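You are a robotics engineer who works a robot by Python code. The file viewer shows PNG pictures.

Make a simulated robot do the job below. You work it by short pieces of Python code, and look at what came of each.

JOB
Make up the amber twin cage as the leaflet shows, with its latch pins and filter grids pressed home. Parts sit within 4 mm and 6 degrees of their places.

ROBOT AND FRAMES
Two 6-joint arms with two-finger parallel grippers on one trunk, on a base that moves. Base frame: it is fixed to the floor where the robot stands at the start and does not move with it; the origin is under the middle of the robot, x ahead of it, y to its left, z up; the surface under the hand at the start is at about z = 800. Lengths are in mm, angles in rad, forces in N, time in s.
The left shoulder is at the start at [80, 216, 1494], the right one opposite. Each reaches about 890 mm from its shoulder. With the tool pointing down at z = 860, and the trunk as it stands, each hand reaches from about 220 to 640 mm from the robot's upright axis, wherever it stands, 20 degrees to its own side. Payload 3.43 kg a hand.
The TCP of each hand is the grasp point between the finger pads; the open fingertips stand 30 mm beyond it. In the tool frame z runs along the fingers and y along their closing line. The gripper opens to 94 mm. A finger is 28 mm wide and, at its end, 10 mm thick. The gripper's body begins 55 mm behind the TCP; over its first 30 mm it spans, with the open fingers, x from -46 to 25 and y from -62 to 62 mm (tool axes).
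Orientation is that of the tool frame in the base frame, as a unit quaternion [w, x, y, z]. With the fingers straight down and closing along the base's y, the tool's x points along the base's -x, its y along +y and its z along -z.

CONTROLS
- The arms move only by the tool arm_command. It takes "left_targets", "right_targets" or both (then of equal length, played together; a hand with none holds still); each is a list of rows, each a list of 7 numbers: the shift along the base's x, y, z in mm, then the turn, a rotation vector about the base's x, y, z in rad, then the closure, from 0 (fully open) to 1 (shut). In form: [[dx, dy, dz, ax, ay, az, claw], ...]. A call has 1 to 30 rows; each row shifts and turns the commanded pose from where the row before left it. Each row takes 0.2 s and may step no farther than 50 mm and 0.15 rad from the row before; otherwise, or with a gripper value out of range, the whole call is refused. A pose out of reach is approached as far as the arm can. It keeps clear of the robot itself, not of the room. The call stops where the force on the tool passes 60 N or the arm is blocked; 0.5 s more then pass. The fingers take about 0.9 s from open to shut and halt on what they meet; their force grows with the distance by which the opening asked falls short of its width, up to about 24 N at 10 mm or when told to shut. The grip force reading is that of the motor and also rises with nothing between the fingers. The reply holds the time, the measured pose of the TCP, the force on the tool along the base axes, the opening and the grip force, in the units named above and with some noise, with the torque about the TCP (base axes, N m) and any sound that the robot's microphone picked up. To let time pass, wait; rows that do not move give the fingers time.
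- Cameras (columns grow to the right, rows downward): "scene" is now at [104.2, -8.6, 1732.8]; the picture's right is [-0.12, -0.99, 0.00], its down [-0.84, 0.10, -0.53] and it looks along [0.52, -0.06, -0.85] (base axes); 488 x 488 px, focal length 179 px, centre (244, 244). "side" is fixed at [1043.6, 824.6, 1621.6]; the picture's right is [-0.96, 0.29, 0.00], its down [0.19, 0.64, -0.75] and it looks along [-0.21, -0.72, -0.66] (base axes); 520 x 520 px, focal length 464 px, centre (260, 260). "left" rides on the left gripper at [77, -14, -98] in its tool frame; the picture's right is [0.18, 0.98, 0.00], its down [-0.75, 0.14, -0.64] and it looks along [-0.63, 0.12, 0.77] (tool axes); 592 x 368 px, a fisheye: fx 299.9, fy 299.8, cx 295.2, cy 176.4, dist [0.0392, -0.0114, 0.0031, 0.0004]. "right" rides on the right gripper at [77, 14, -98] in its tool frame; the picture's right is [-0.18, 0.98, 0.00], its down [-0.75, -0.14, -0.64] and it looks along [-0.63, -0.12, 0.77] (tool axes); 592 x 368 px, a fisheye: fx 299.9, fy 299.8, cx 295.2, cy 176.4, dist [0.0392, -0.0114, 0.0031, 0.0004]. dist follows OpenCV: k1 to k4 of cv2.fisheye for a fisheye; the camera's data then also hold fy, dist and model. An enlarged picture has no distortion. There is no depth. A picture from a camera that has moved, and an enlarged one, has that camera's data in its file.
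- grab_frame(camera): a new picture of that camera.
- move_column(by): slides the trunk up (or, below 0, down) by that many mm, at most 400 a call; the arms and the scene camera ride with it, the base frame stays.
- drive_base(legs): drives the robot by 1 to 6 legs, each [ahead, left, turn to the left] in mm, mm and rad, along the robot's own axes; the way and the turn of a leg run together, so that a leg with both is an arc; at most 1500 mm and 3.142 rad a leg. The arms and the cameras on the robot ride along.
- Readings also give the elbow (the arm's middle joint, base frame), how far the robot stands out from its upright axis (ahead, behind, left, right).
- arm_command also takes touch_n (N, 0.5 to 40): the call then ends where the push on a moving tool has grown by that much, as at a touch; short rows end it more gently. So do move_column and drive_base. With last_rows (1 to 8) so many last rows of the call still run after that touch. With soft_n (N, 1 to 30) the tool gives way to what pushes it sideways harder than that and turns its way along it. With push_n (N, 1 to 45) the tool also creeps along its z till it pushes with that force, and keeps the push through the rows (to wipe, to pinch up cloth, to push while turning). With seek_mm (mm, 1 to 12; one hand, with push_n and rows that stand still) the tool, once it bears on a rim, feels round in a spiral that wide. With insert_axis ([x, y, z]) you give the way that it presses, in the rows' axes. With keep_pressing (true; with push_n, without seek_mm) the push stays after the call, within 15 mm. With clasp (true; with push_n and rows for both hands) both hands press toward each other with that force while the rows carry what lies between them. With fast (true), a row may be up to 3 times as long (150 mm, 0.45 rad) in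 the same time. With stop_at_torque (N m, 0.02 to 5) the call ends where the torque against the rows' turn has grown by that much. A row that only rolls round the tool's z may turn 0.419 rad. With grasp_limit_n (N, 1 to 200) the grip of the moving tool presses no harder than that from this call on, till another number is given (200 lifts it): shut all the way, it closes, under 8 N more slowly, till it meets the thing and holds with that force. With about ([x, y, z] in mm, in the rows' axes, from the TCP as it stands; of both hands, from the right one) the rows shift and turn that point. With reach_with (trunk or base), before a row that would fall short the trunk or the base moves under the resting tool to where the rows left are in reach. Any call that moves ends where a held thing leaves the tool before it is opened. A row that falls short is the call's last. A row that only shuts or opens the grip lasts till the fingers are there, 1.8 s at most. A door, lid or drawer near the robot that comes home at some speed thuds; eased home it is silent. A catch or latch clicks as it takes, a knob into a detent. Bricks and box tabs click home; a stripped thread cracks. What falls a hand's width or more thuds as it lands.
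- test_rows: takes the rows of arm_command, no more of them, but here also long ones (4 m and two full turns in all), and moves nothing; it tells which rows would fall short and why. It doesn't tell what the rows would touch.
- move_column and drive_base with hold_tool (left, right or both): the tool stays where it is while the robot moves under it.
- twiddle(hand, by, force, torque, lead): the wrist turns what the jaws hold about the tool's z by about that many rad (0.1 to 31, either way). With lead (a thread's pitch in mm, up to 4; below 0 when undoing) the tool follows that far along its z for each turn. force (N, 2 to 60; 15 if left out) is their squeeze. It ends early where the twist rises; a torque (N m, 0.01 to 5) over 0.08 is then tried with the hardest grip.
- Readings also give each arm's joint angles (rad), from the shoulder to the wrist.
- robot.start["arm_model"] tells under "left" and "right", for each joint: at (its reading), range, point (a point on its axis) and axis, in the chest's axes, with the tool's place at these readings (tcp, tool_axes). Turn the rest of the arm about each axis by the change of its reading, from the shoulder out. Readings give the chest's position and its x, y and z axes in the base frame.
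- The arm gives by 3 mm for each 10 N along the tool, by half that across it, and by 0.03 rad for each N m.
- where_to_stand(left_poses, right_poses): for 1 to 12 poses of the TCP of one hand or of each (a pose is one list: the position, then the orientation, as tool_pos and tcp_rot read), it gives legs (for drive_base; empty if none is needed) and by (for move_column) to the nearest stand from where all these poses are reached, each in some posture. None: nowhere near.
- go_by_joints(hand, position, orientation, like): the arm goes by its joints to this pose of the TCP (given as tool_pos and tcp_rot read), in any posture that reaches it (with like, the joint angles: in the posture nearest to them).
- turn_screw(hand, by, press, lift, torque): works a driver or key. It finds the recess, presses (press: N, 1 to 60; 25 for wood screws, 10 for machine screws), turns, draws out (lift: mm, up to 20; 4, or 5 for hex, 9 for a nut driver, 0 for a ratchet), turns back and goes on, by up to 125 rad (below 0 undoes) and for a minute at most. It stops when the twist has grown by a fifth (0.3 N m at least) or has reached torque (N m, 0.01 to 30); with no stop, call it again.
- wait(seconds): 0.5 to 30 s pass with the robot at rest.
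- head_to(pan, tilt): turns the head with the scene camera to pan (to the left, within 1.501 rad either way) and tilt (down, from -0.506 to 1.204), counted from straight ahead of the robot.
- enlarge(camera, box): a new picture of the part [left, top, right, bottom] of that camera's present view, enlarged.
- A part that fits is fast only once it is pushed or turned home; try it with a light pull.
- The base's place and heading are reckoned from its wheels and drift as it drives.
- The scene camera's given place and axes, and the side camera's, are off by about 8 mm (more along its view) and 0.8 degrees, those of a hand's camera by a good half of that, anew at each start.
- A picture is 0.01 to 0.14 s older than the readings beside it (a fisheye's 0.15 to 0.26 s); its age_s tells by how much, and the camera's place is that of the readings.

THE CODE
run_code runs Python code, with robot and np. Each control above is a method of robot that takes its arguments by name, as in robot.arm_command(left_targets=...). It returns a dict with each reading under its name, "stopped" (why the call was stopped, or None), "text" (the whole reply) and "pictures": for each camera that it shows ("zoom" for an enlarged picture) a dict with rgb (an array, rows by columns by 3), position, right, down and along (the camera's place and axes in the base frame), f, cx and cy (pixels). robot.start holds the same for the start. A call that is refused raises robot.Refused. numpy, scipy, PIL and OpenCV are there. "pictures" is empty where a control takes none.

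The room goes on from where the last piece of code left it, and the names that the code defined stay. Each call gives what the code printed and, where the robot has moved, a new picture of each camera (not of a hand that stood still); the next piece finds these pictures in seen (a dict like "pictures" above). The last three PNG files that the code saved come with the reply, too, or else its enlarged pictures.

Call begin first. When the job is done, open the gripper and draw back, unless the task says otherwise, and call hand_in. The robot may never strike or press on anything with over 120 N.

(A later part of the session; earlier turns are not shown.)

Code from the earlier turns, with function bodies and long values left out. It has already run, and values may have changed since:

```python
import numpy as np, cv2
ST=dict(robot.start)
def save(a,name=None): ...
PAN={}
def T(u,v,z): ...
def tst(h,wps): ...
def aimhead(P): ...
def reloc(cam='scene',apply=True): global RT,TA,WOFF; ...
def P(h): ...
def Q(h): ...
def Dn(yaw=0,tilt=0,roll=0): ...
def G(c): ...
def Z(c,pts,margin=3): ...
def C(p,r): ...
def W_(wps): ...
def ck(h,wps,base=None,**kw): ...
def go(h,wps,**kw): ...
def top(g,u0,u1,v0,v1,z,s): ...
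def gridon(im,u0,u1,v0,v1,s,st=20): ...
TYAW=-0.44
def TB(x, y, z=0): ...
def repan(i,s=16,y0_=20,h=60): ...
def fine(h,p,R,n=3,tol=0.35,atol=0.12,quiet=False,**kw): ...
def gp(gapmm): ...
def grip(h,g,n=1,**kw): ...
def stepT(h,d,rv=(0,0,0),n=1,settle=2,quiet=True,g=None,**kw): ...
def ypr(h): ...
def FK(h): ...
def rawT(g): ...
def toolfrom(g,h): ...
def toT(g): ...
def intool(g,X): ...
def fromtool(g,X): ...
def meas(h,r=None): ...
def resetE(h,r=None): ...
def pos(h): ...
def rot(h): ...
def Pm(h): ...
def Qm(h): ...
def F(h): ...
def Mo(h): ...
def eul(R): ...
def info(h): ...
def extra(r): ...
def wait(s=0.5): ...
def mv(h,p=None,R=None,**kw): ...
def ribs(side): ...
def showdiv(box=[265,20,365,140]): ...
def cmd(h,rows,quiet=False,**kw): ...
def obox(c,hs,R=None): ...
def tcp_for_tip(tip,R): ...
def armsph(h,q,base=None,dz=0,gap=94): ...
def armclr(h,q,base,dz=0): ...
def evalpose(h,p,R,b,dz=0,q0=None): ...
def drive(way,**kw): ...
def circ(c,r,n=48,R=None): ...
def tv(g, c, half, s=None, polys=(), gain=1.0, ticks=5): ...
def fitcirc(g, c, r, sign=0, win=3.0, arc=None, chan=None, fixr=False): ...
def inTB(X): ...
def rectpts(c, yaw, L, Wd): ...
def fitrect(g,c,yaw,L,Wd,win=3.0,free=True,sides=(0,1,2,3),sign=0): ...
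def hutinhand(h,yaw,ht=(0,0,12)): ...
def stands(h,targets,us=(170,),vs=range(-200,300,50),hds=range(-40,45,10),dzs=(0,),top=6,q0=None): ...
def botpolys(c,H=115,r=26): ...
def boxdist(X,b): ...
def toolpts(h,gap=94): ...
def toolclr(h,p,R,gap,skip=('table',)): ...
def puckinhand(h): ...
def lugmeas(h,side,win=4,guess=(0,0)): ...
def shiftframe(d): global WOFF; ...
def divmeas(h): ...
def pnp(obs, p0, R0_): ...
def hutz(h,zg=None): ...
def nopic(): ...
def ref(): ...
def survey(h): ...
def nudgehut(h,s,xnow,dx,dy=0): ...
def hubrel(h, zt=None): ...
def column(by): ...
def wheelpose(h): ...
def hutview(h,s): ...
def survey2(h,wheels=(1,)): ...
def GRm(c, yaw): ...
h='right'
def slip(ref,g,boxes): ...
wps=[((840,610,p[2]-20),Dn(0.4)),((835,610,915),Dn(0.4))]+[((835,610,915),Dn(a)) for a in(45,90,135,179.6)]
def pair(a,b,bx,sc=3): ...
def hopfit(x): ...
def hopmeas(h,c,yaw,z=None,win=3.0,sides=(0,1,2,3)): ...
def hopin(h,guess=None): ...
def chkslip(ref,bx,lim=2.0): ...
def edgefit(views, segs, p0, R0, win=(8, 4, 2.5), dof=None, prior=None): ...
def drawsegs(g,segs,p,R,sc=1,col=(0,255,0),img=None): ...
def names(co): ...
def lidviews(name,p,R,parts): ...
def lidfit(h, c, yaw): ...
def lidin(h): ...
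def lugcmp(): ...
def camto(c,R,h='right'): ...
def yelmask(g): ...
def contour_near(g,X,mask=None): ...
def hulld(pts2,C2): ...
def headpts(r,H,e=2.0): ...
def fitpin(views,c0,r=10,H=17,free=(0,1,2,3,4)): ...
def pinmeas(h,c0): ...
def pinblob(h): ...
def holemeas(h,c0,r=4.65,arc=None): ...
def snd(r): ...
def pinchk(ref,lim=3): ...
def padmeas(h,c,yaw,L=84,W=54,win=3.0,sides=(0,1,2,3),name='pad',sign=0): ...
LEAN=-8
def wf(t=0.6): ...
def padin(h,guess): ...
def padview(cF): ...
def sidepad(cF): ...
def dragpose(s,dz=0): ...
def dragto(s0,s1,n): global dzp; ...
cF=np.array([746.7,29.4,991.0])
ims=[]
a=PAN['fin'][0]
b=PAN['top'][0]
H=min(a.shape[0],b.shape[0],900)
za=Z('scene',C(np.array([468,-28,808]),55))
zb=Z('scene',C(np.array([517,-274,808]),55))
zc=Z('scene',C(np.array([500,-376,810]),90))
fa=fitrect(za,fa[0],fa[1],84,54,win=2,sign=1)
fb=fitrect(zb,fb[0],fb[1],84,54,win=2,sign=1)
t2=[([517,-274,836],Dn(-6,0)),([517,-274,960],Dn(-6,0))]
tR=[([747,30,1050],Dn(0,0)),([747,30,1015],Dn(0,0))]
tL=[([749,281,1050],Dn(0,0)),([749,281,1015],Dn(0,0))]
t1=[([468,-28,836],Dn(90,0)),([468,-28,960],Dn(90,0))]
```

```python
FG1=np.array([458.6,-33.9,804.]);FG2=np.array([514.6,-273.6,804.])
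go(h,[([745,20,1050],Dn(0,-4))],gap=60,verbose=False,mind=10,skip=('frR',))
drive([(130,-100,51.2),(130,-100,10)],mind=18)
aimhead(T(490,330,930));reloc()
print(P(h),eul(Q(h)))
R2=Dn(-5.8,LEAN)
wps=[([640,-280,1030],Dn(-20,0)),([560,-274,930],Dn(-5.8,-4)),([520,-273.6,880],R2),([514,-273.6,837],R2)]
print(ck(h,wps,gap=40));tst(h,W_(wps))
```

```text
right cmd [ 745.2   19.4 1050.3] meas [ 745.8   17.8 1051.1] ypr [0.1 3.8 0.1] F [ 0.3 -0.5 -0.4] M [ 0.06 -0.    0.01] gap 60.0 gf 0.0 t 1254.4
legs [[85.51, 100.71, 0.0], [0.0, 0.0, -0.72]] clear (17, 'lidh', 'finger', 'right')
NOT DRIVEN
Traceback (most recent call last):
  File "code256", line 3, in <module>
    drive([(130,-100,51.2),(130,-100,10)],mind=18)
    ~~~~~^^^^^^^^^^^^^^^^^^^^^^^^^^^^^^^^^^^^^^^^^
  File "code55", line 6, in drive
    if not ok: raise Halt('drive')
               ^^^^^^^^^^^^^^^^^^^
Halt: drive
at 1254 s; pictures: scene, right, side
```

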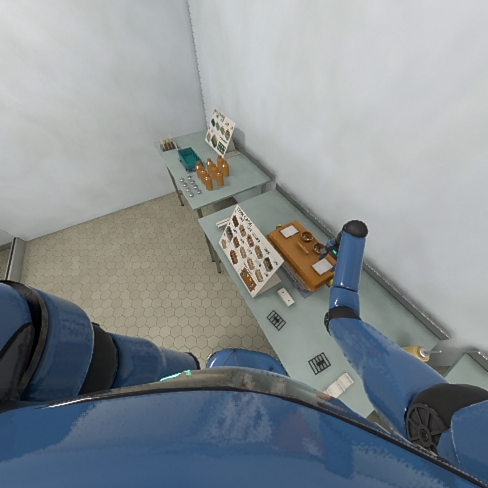

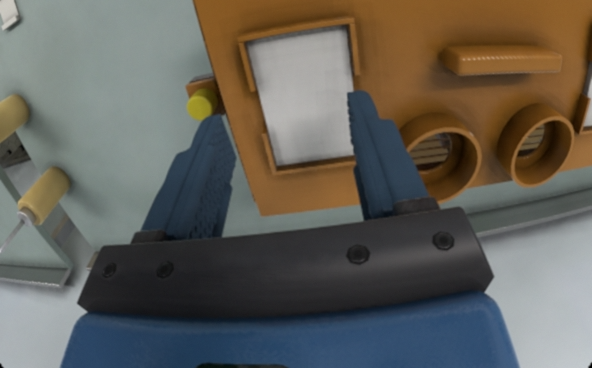

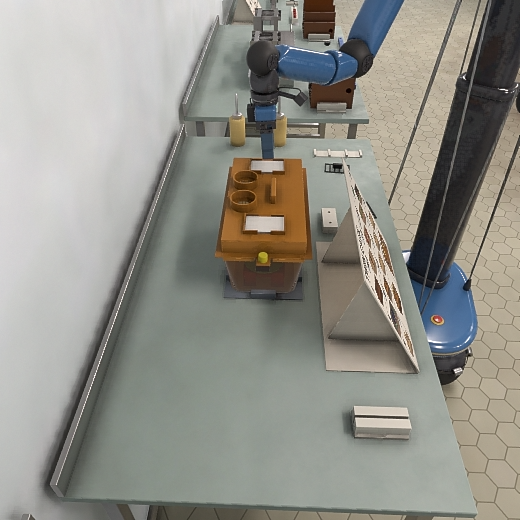

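```python
go(h,[([748,18,1060],Dn(0,2))],gap=60,mind=10,skip=('frR',))
drive([(130,-100,51.2),(130,-100,10)],mind=18)
aimhead(T(490,330,930));reloc()
print(P(h),eul(Q(h)))
R2=Dn(-5.8,LEAN)
wps=[([640,-280,1030],Dn(-20,0)),([560,-274,930],Dn(-5.8,-4)),([520,-273.6,880],R2),([514,-273.6,837],R2)]
print(ck(h,wps,gap=40));tst(h,W_(wps))
```

```text
[ 748.   18. 1060.] err 0.0 mar 0.10 [ 0.18  0.41  0.    1.53 -0.02 -1.91  0.71] clr (42, 'sockR', 'finger')
right cmd [ 747.8   18.3 1059.7] meas [ 747.7   18.6 1059.5] ypr [ 0.1 -1.6  0. ] F [-0.8  0.6  0.4] M [ 0.01 -0.02  0.03] gap 60.0 gf 0.1 t 1255.4
legs [[85.37, 100.68, 0.0], [0.0, 0.0, -0.72]] clear (26, 'lidh', 'finger', 'right')
stopped: None base [135.6 -98.6   9.2]
reloc n 120 shift [ 7.8 -8.7] deg -1.21 res 0.06
base [136.4 -97.6  10.5]
[ 744.128 -299.107 1059.628] [-40.96   -1.592   0.127]
[ 640. -280. 1030.] err 0.0 mar 0.05 [ 0.13  0.12  0.    1.84  0.   -1.96  0.39] clr (119, 'noz2', 'finger')
[ 560. -274.  930.] err 0.0 mar 0.10 [ 0.11 -0.09  0.    1.76  0.01 -1.74  0.17] clr (98, 'table', 'finger')
[ 520. -274.  880.] err 0.0 mar 0.31 [ 0.11 -0.15  0.    1.66  0.02 -1.65  0.17] clr (47, 'table', 'finger')
[ 514. -274.  837.] err 0.0 mar 0.43 [ 0.11 -0.14  0.    1.51  0.02 -1.51  0.17] clr (4, 'table', 'finger')
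False
at 1262 s; pictures: scene, right, left, side, 3074_zoom.png
```

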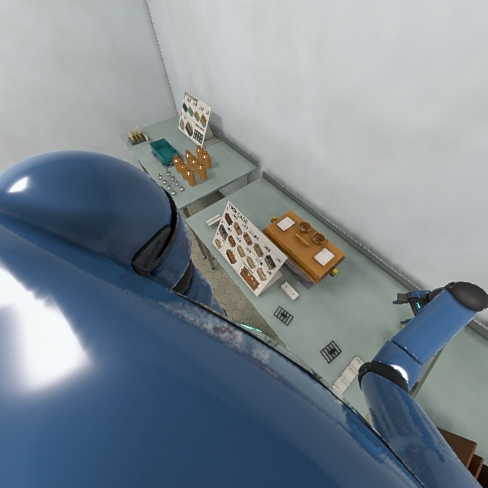

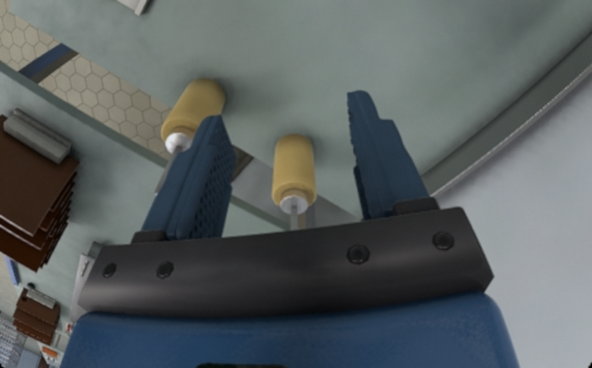

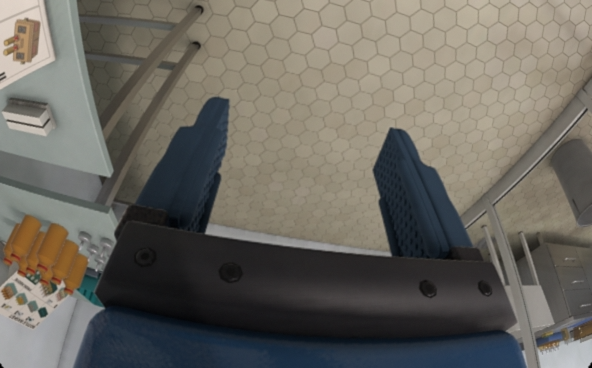

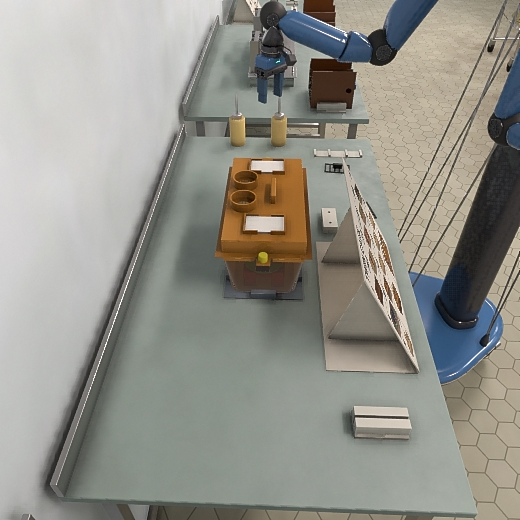

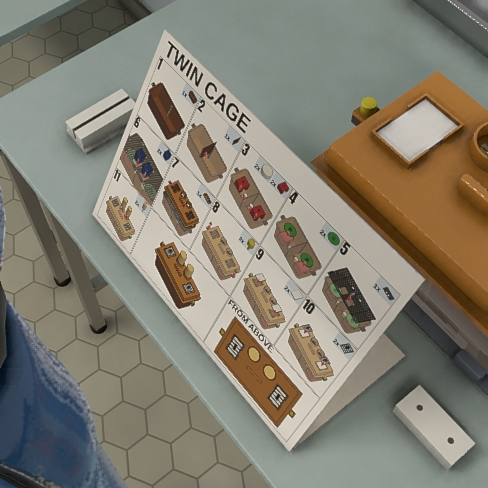

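```python
grip(h,gp(40),1)
go(h,[([700,-280,1000],Dn(-20,0)),([570,-274,910],Dn(-5.8,-4)),([514,-273.6,880],R2)],gap=40)
wait(0.5)
def fgmeas(c,yaw,win=3,sides=(0,1,2,3)):
    z_=Z(h,np.array(rectpts(c,yaw,104,74)))
    f=fitrect(z_,c,yaw,84.4,54.3,win=win,free=False,sides=sides,sign=1);f=fitrect(z_,f[0],f[1],84.4,54.3,win=1.2,sides=sides,sign=1)
    tp,tR=z_['tool'];d=f[0]-tp;dy=(f[1]-eul(tR)[0]+90)%180-90
    print('fg',f[0].round(2),'yaw %.2f L %.1f W %.1f q %.2f'%f[1:],'| -TCP',d.round(2),'dyaw %.2f'%dy)
    return f,d,dy,z_
f,d,dy,z_=fgmeas(FG2,-5.8,win=6)
save(np.hstack([tv(z_,f[0],55,s=7,polys=[rectpts(f[0],f[1],f[2],f[3])],gain=1.6),cv2.resize(cv2.convertScaleAbs(z_['rgb'],alpha=1.8),None,fx=770/z_['rgb'].shape[0],fy=770/z_['rgb'].shape[0])[:770]]))
```

```text
right cmd [ 744.1 -299.1 1059.6] meas [ 744.7 -299.1 1059.2] ypr [-40.9  -1.6   0.1] F [-0.5 -0.4 -0.4] M [ 0.02 -0.03 -0.02] gap 39.9 gf 0.0 t 1262.7
[ 700. -280. 1000.] err 0.0 mar 0.12 [ 0.14  0.27  0.    1.55  0.   -1.82  0.39] clr (118, 'noz2', 'body')
[ 570. -274.  910.] err 0.0 mar 0.21 [ 0.11 -0.06  0.    1.67  0.01 -1.68  0.17] clr (78, 'table', 'finger')
[ 514. -274.  880.] err 0.0 mar 0.34 [ 0.11 -0.17  0.    1.67  0.02 -1.64  0.17] clr (47, 'table', 'finger')
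right cmd [ 514.8 -274.4  878.8] meas [ 515.6 -275.1  877.7] ypr [-5.6  7.8  0.3] F [-0.5 -0.7  0.4] M [ 0.03  0.02 -0.01] gap 39.9 gf 0.0 t 1265.1
fg [ 516.05 -274.47  804.  ] yaw -5.93 L 83.9 W 53.6 q 0.98 | -TCP [  0.41   0.84 -73.61] dyaw -0.31
at 1266 s; pictures: scene, right, side, v201.png
```

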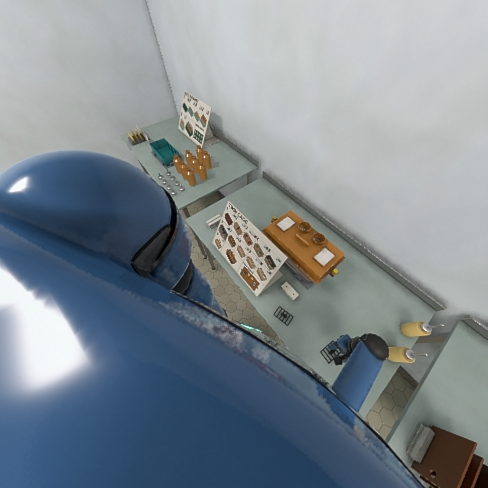

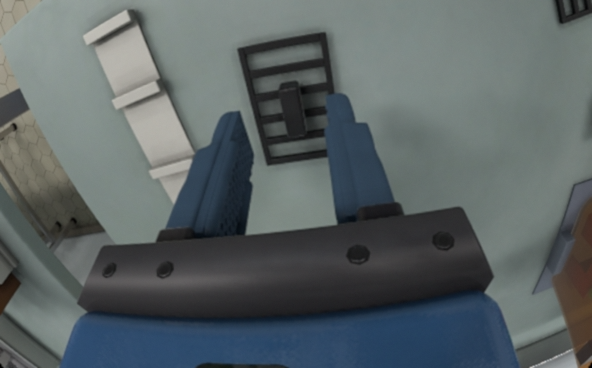

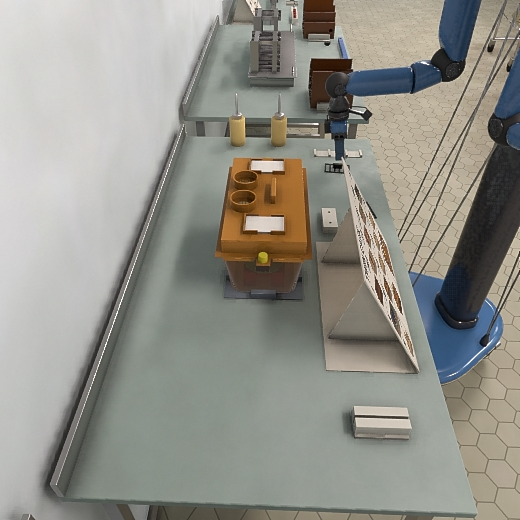

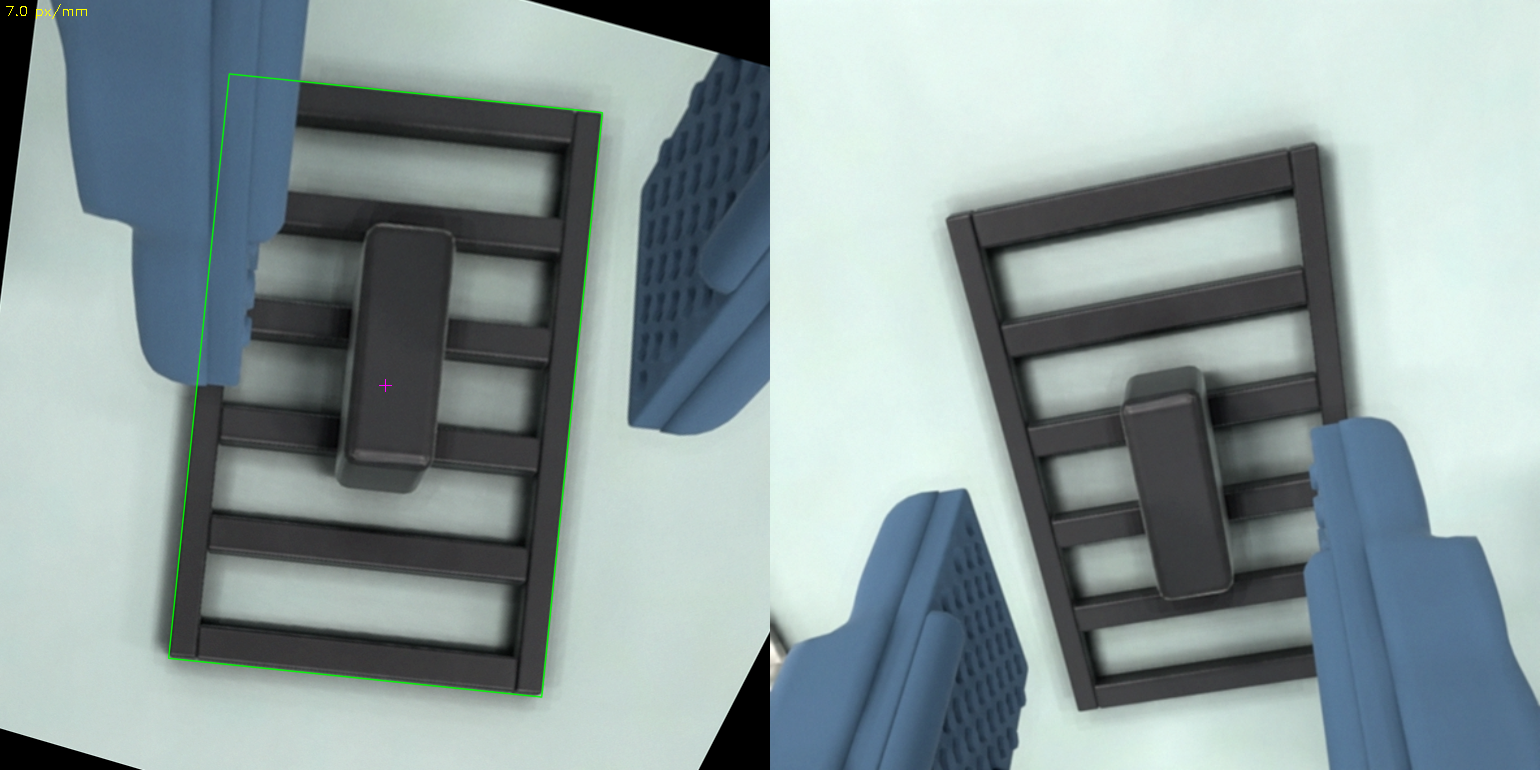

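```python
def ahd(yaw): return np.array([np.cos(np.radians(yaw)),np.sin(np.radians(yaw)),0])
grip(h,gp(26),1)
dd=d+3.0*ahd(-5.9);dd[2]=0
stepT(h,dd+[0,0,-20],rv=[0,0,dy],n=3);stepT(h,[0,0,-13],n=3)
wait(0.5)
f,d,dy,z_=fgmeas(f[0],f[1],win=2.5)
save(np.hstack([tv(z_,f[0],55,s=7,polys=[rectpts(f[0],f[1],f[2],f[3])],gain=1.6),cv2.resize(cv2.convertScaleAbs(Z('side',C(f[0]+[0,0,15],60))['rgb'],alpha=1.3),(770,770))]))
```

```text
right cmd [ 514.8 -274.4  878.8] meas [ 516.4 -274.2  878.5] ypr [-5.6  8.2 -0.2] F [ 0.4  0.7 -0.8] M [-0.01 -0.01  0.01] gap 25.9 gf 0.0 t 1266.4
fg [ 515.34 -274.09  804.  ] yaw -5.82 L 84.3 W 53.8 q 0.92 | -TCP [ -1.62  -0.68 -41.89] dyaw 0.32
at 1269 s; pictures: scene, right, side, v202.png
```

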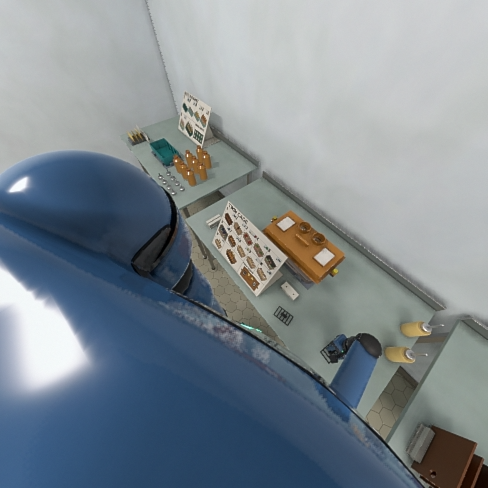

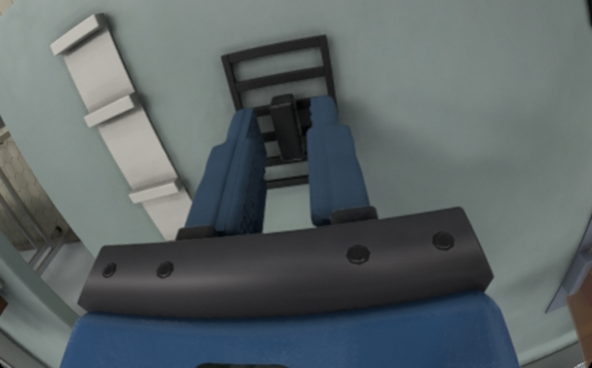

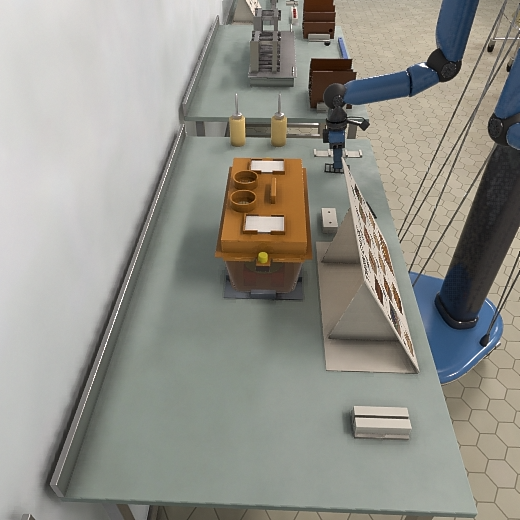

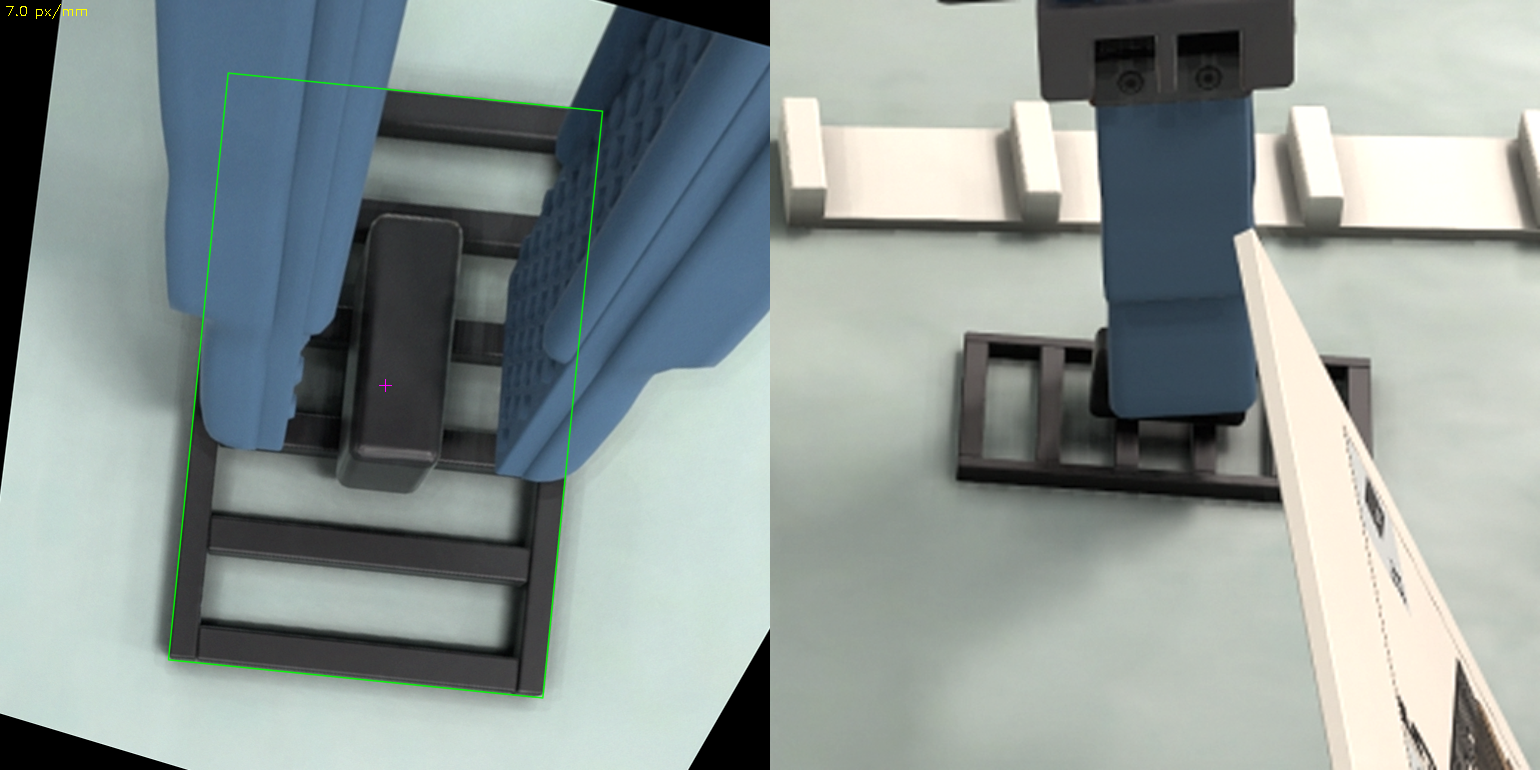

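```python
dd=d+3.0*ahd(-5.9);dd[2]=0
stepT(h,dd+[0,0,-4],rv=[0,0,dy],n=2)
r=stepT(h,[0,0,-8],n=16,settle=0,touch_n=2.5,quiet=False)
print(wf(0.5),Pm(h),P(h))
f,d,dy,z_=fgmeas(f[0],f[1],win=2.5)
stepT(h,[0,0,0.8],n=1);print(wf(0.5))
grip(h,gp(16),2);grip(h,gp(10),2);grip(h,1.0,2);print(wf(0.5))
f,d,dy,z_=fgmeas(f[0],f[1],win=2.5)
fgref=G(h)
save(np.hstack([tv(z_,f[0],55,s=7,polys=[rectpts(f[0],f[1],f[2],f[3])],gain=1.6),cv2.resize(cv2.convertScaleAbs(Z('side',C(f[0]+[0,0,15],60))['rgb'],alpha=1.3),(770,770))]))
```

```text
right cmd [ 519.  -274.9  834.3] meas [ 518.9 -275.   834.6] ypr [-5.7  8.1 -0.1] F [0.3 0.  0.2] M [-0.04  0.02 -0.01] gap 26.2 gf 0.3 t 1273.5
[ 1.141 -0.243  1.   ] [ 518.89  -275.047  834.62 ] [ 518.957 -274.924  834.32 ]
fg [ 515.22 -273.83  804.  ] yaw -6.08 L 84.1 W 53.7 q 0.93 | -TCP [ -3.4    0.82 -30.72] dyaw -0.44
[0.054 1.076 0.6  ]
right cmd [ 519.  -274.9  835.1] meas [ 517.2 -274.8  835. ] ypr [-5.7  8.1 -0.2] F [-0.4  0.1  0.7] M [-0.04 -0.01 -0.02] gap 16.0 gf 0.1 t 1276.1
right cmd [ 519.  -274.9  835.1] meas [ 517.1 -275.3  836.1] ypr [-5.7  8.2 -0.1] F [ 0.6 -0.4  0.9] M [-0.01 -0.    0.01] gap 11.6 gf 4.3 t 1277.2
right cmd [ 519.  -274.9  835.1] meas [ 517.1 -275.4  836. ] ypr [-5.6  8.1 -0.1] F [-0.3 -0.4  0.7] M [-0.01  0.01 -0.03] gap 11.0 gf 24.1 t 1278.2
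[-0.568 -0.195  0.3  ]
fg [ 514.42 -275.64  804.  ] yaw -5.54 L 84.8 W 54.1 q 0.96 | -TCP [ -2.87  -0.03 -32.16] dyaw 0.05
at 1279 s; pictures: scene, right, side, v203.png
```

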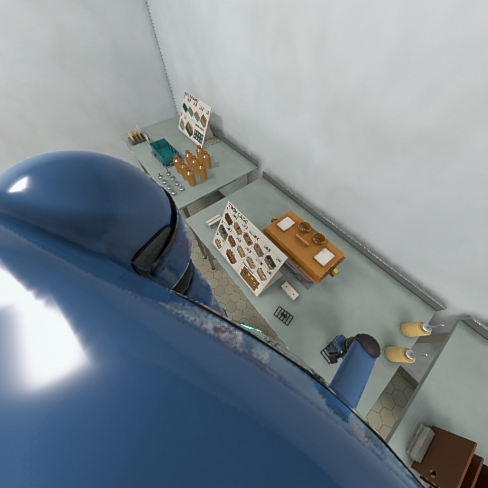

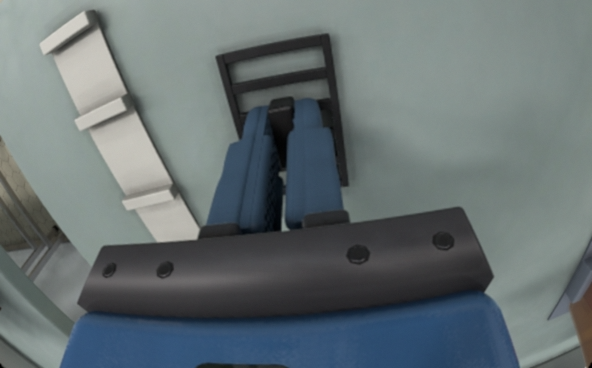

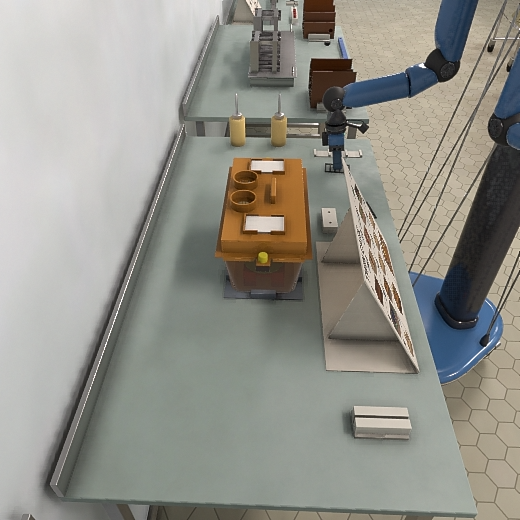

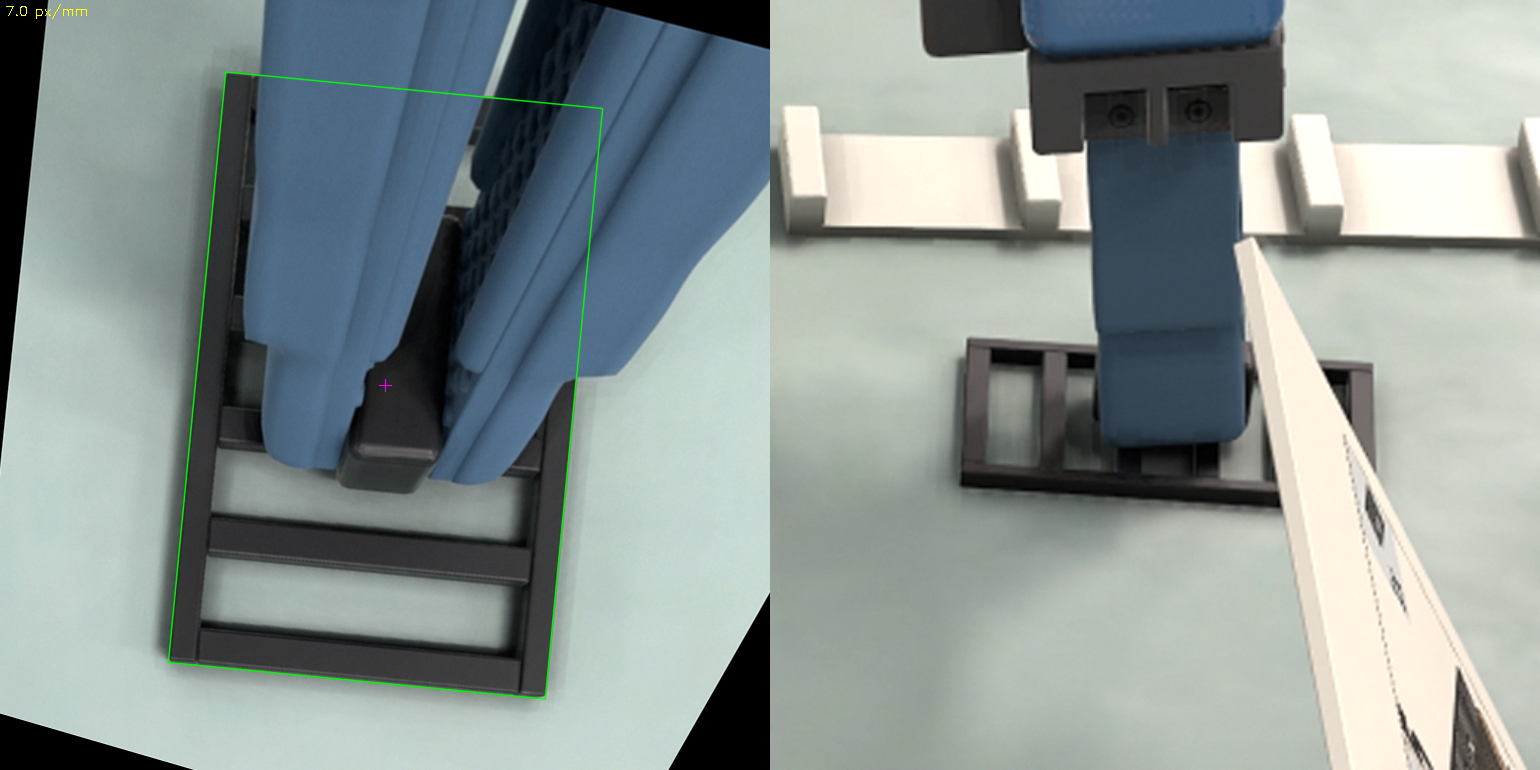

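```python
FGB=[(208,46,240,76),(308,26,340,56),(250,62,310,92)]
for dz in (10,20,30):
    stepT(h,[0,0,dz],n=4);chkslip(fgref,FGB,lim=3)
Rl=Dn(TYAW,LEAN)
for p in ([560,-265,910],[620,-250,935],[680,-240,975],[720,-230,1020],[750,-220,1058]):
    go(h,[(p,Rl)],gap=11,step=14,verbose=False,quiet=True);chkslip(fgref,FGB,lim=3)
print(ST['right_joint angles'],P(h),Pm(h),eul(Q(h)))
save(np.hstack([fgref['rgb'],G(h)['rgb']]))
```

```text
z 846 [(-0.75, 0.0, 0.94), (0.0, 1.0, 0.93), (7.25, 1.0, 0.88)]
z 864 [(-1.0, -0.5, 0.9), (-0.25, -0.5, 0.94), (7.5, -2.5, 0.89)]
z 896 [(-1.25, -0.5, 0.86), (-0.25, -0.75, 0.9), (7.75, -2.0, 0.95)]
z 910 [(-0.75, -0.75, 0.85), (-0.25, -1.0, 0.9), (4.5, -1.75, 0.95)]
z 934 [(-0.75, -0.75, 0.85), (-0.25, -1.0, 0.9), (4.25, -1.75, 0.94)]
z 974 [(-1.0, -0.75, 0.84), (-0.25, -1.0, 0.89), (4.0, -1.75, 0.93)]
z 1021 [(-1.0, -0.75, 0.83), (-0.25, -1.0, 0.89), (4.0, -1.75, 0.93)]
z 1058 [(-1.0, -0.75, 0.82), (-0.25, -1.0, 0.89), (4.25, -1.75, 0.94)]
[0.035, 0.536, 0.0, 1.312, 0.026, -1.984, 0.162] [ 750.192 -219.704 1058.099] [ 750.767 -218.816 1058.396] [-0.453  7.973  0.041]
at 1290 s; pictures: scene, right, side, v204.png
```

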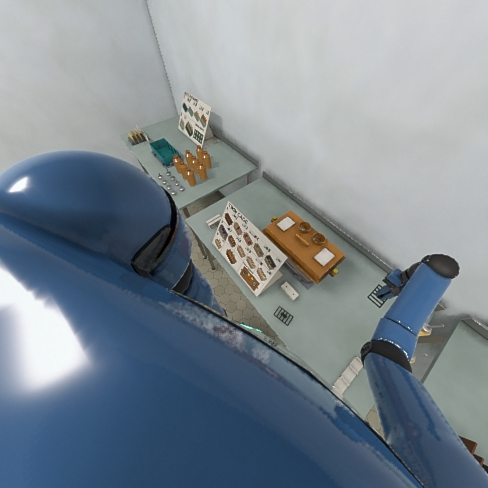

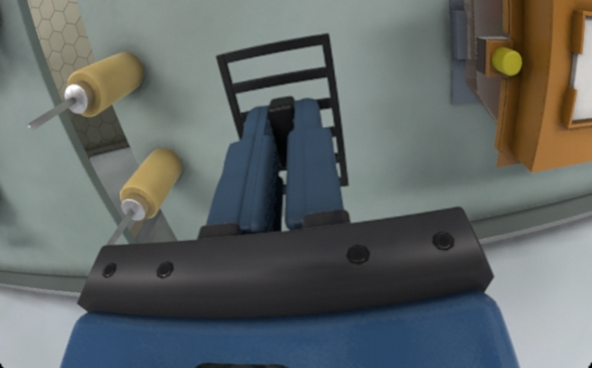

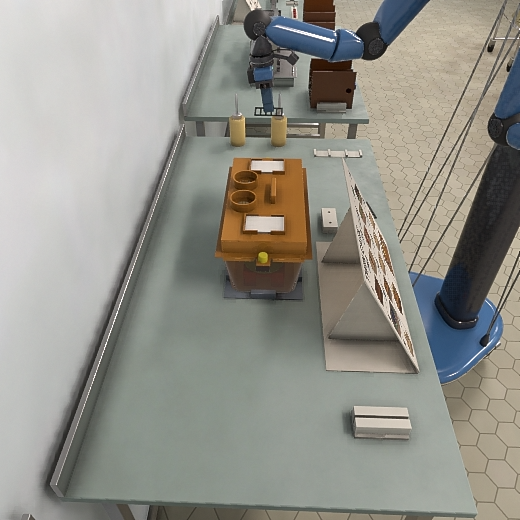

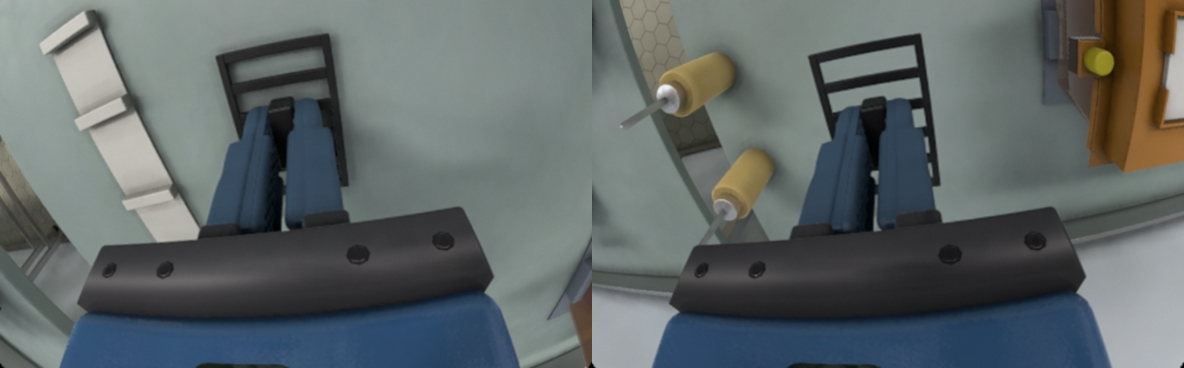

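```python
FGB=[(208,46,240,76),(308,26,340,56)]
fgref=G(h)
drive([(150,140,10.5)],mind=18)
aimhead(T(490,330,930));reloc()
print(P(h),eul(Q(h)));print(slip(fgref,G(h),FGB))
print(ck(h,[([750,30,1050],Rl),([750,30,1018],Rl)],gap=11,skip=('frR','lid')))
```

```text
legs [[56.47, 231.21, 0.0]] clear (26, 'sockR', 'finger', 'right')
stopped: None base [151.4 144.3  10.4]
reloc n 120 shift [-0.7  0.8] deg 0.03 res 0.05
base [146.3 142.6  10.8]
[ 766.488   17.835 1058.131] [-0.227  7.83   0.224]
[(0.5, 0.0, 0.81), (-0.5, 0.25, 0.96)]
[ 750.   30. 1050.] err 0.0 mar 0.02 [ 0.01  0.49  0.    1.37  0.03 -1.99  0.19] clr (46, 'sockR', 'finger')
[ 750.   30. 1018.] err 0.0 mar 0.11 [ 0.01  0.47  0.    1.28  0.03 -1.9   0.19] clr (39, 'sockR', 'finger')
True
at 1295 s; pictures: scene, right, left, side, 3160_zoom.png
```

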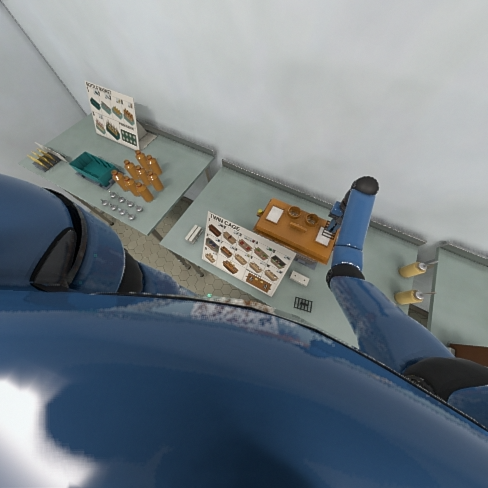

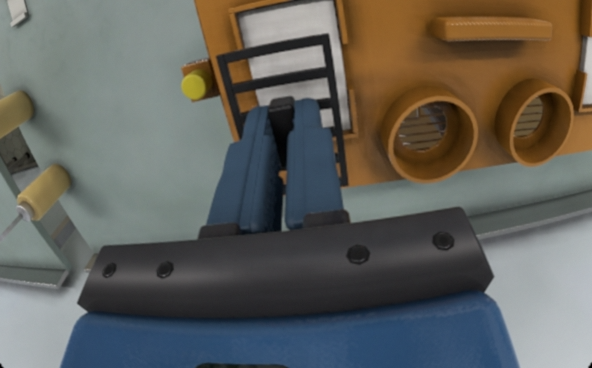

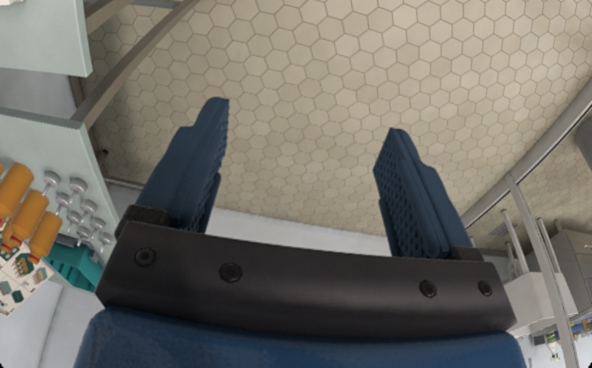

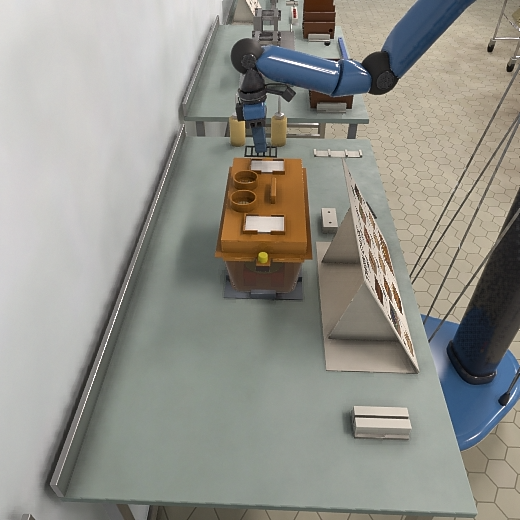

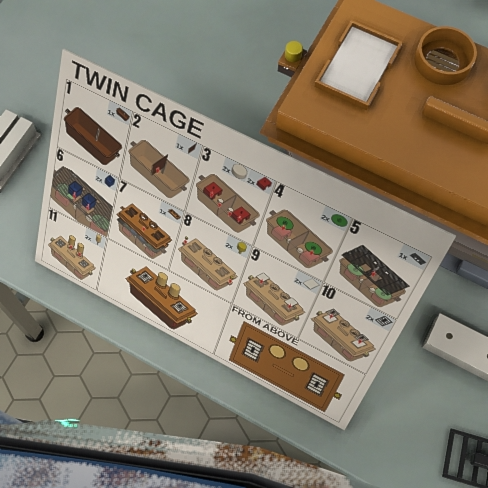

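```python
go(h,[([757,29,1046],Rl),([749.5,29.6,1035],Rl)],gap=11,step=8,skip=('frR','lid'),verbose=False)
wait(0.5)
def fgview(cF,off=np.array([-2.87,0,-31.0])):
    im,z_=padview(cF);tp,tR=z_['tool']
    f=fitrect(z_,tp+off,eul(tR)[0],84,54,win=2.5,free=False,sides=(1,2,3),sign=1);f=fitrect(z_,f[0],f[1],84,54,win=1.2,free=False,sides=(1,2,3),sign=1)
    print('grid',f[0].round(2),'yaw %.2f q %.2f'%(f[1],f[4]),'-TCP',(f[0]-tp).round(2))
    b=f[0].copy();b[2]=cF[2]
    im[:,:770]=tv(z_,cF,55,s=7,polys=[rectpts(b,f[1],84,54)],gain=1.25)
    return im,z_,f
im,z_,f=fgview(cF);save(im)
```

```text
right cmd [ 749.8   30.4 1035.6] meas [ 750.2   31.2 1036.1] ypr [-0.3  7.8 -0.1] F [ 0.4  0.1 -0.3] M [0.02 0.02 0.05] gap 11.1 gf 23.6 t 1296.8
tool [ 750.01   31.24 1035.58] [-0.28  7.84 -0.09]
grid [ 747.02   30.97 1004.58] yaw -0.40 q 0.96 -TCP [ -2.99  -0.27 -31.  ]
at 1297 s; pictures: scene, right, side, v205.png
```

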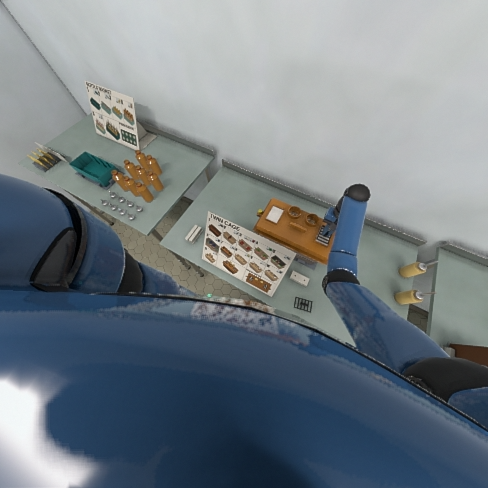

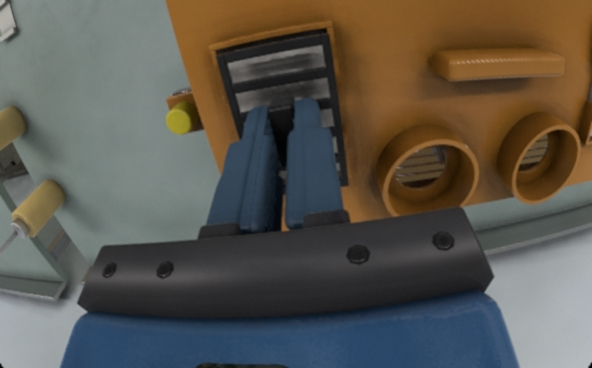

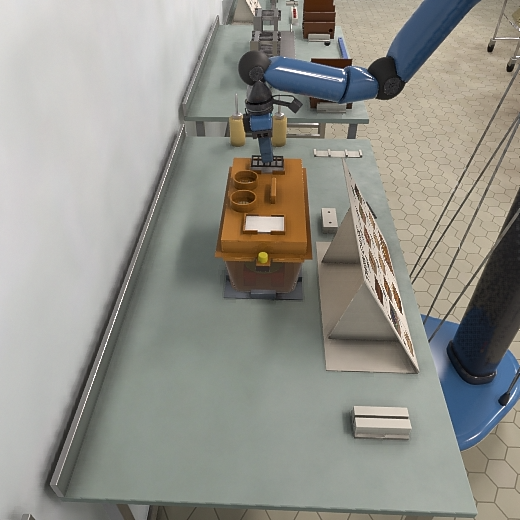

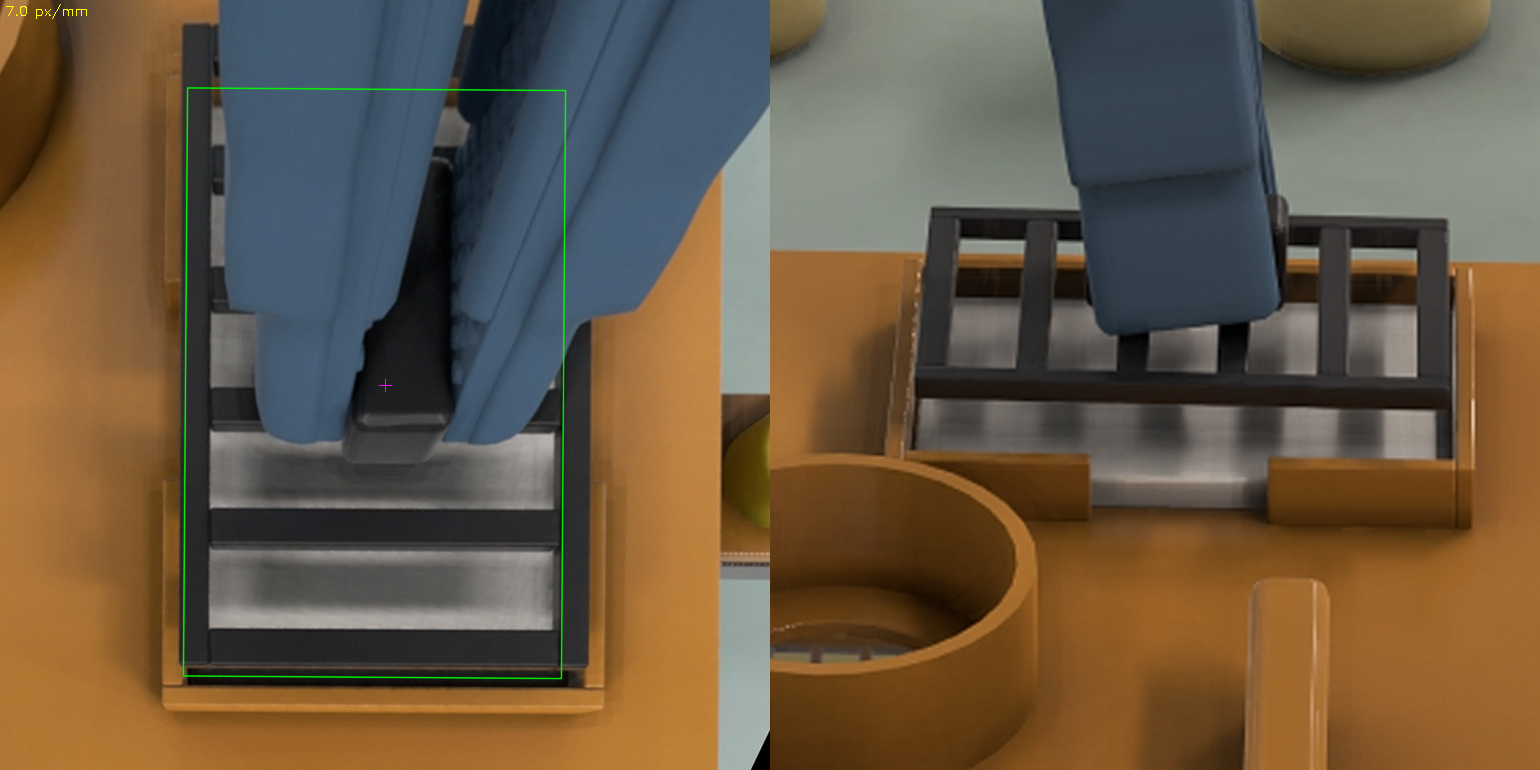

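```python
stepT(h,[0,-1.5,-6],n=3)
F0_=wf(0.6)
im,z_,f=fgview(cF);save(im)
```

```text
tool [ 750.49   28.85 1029.86] [-0.29  7.78 -0.14]
grid [745.5   28.87 998.86] yaw -0.22 q 0.96 -TCP [ -4.99   0.02 -31.  ]
at 1299 s; pictures: scene, right, side, v206.png
```

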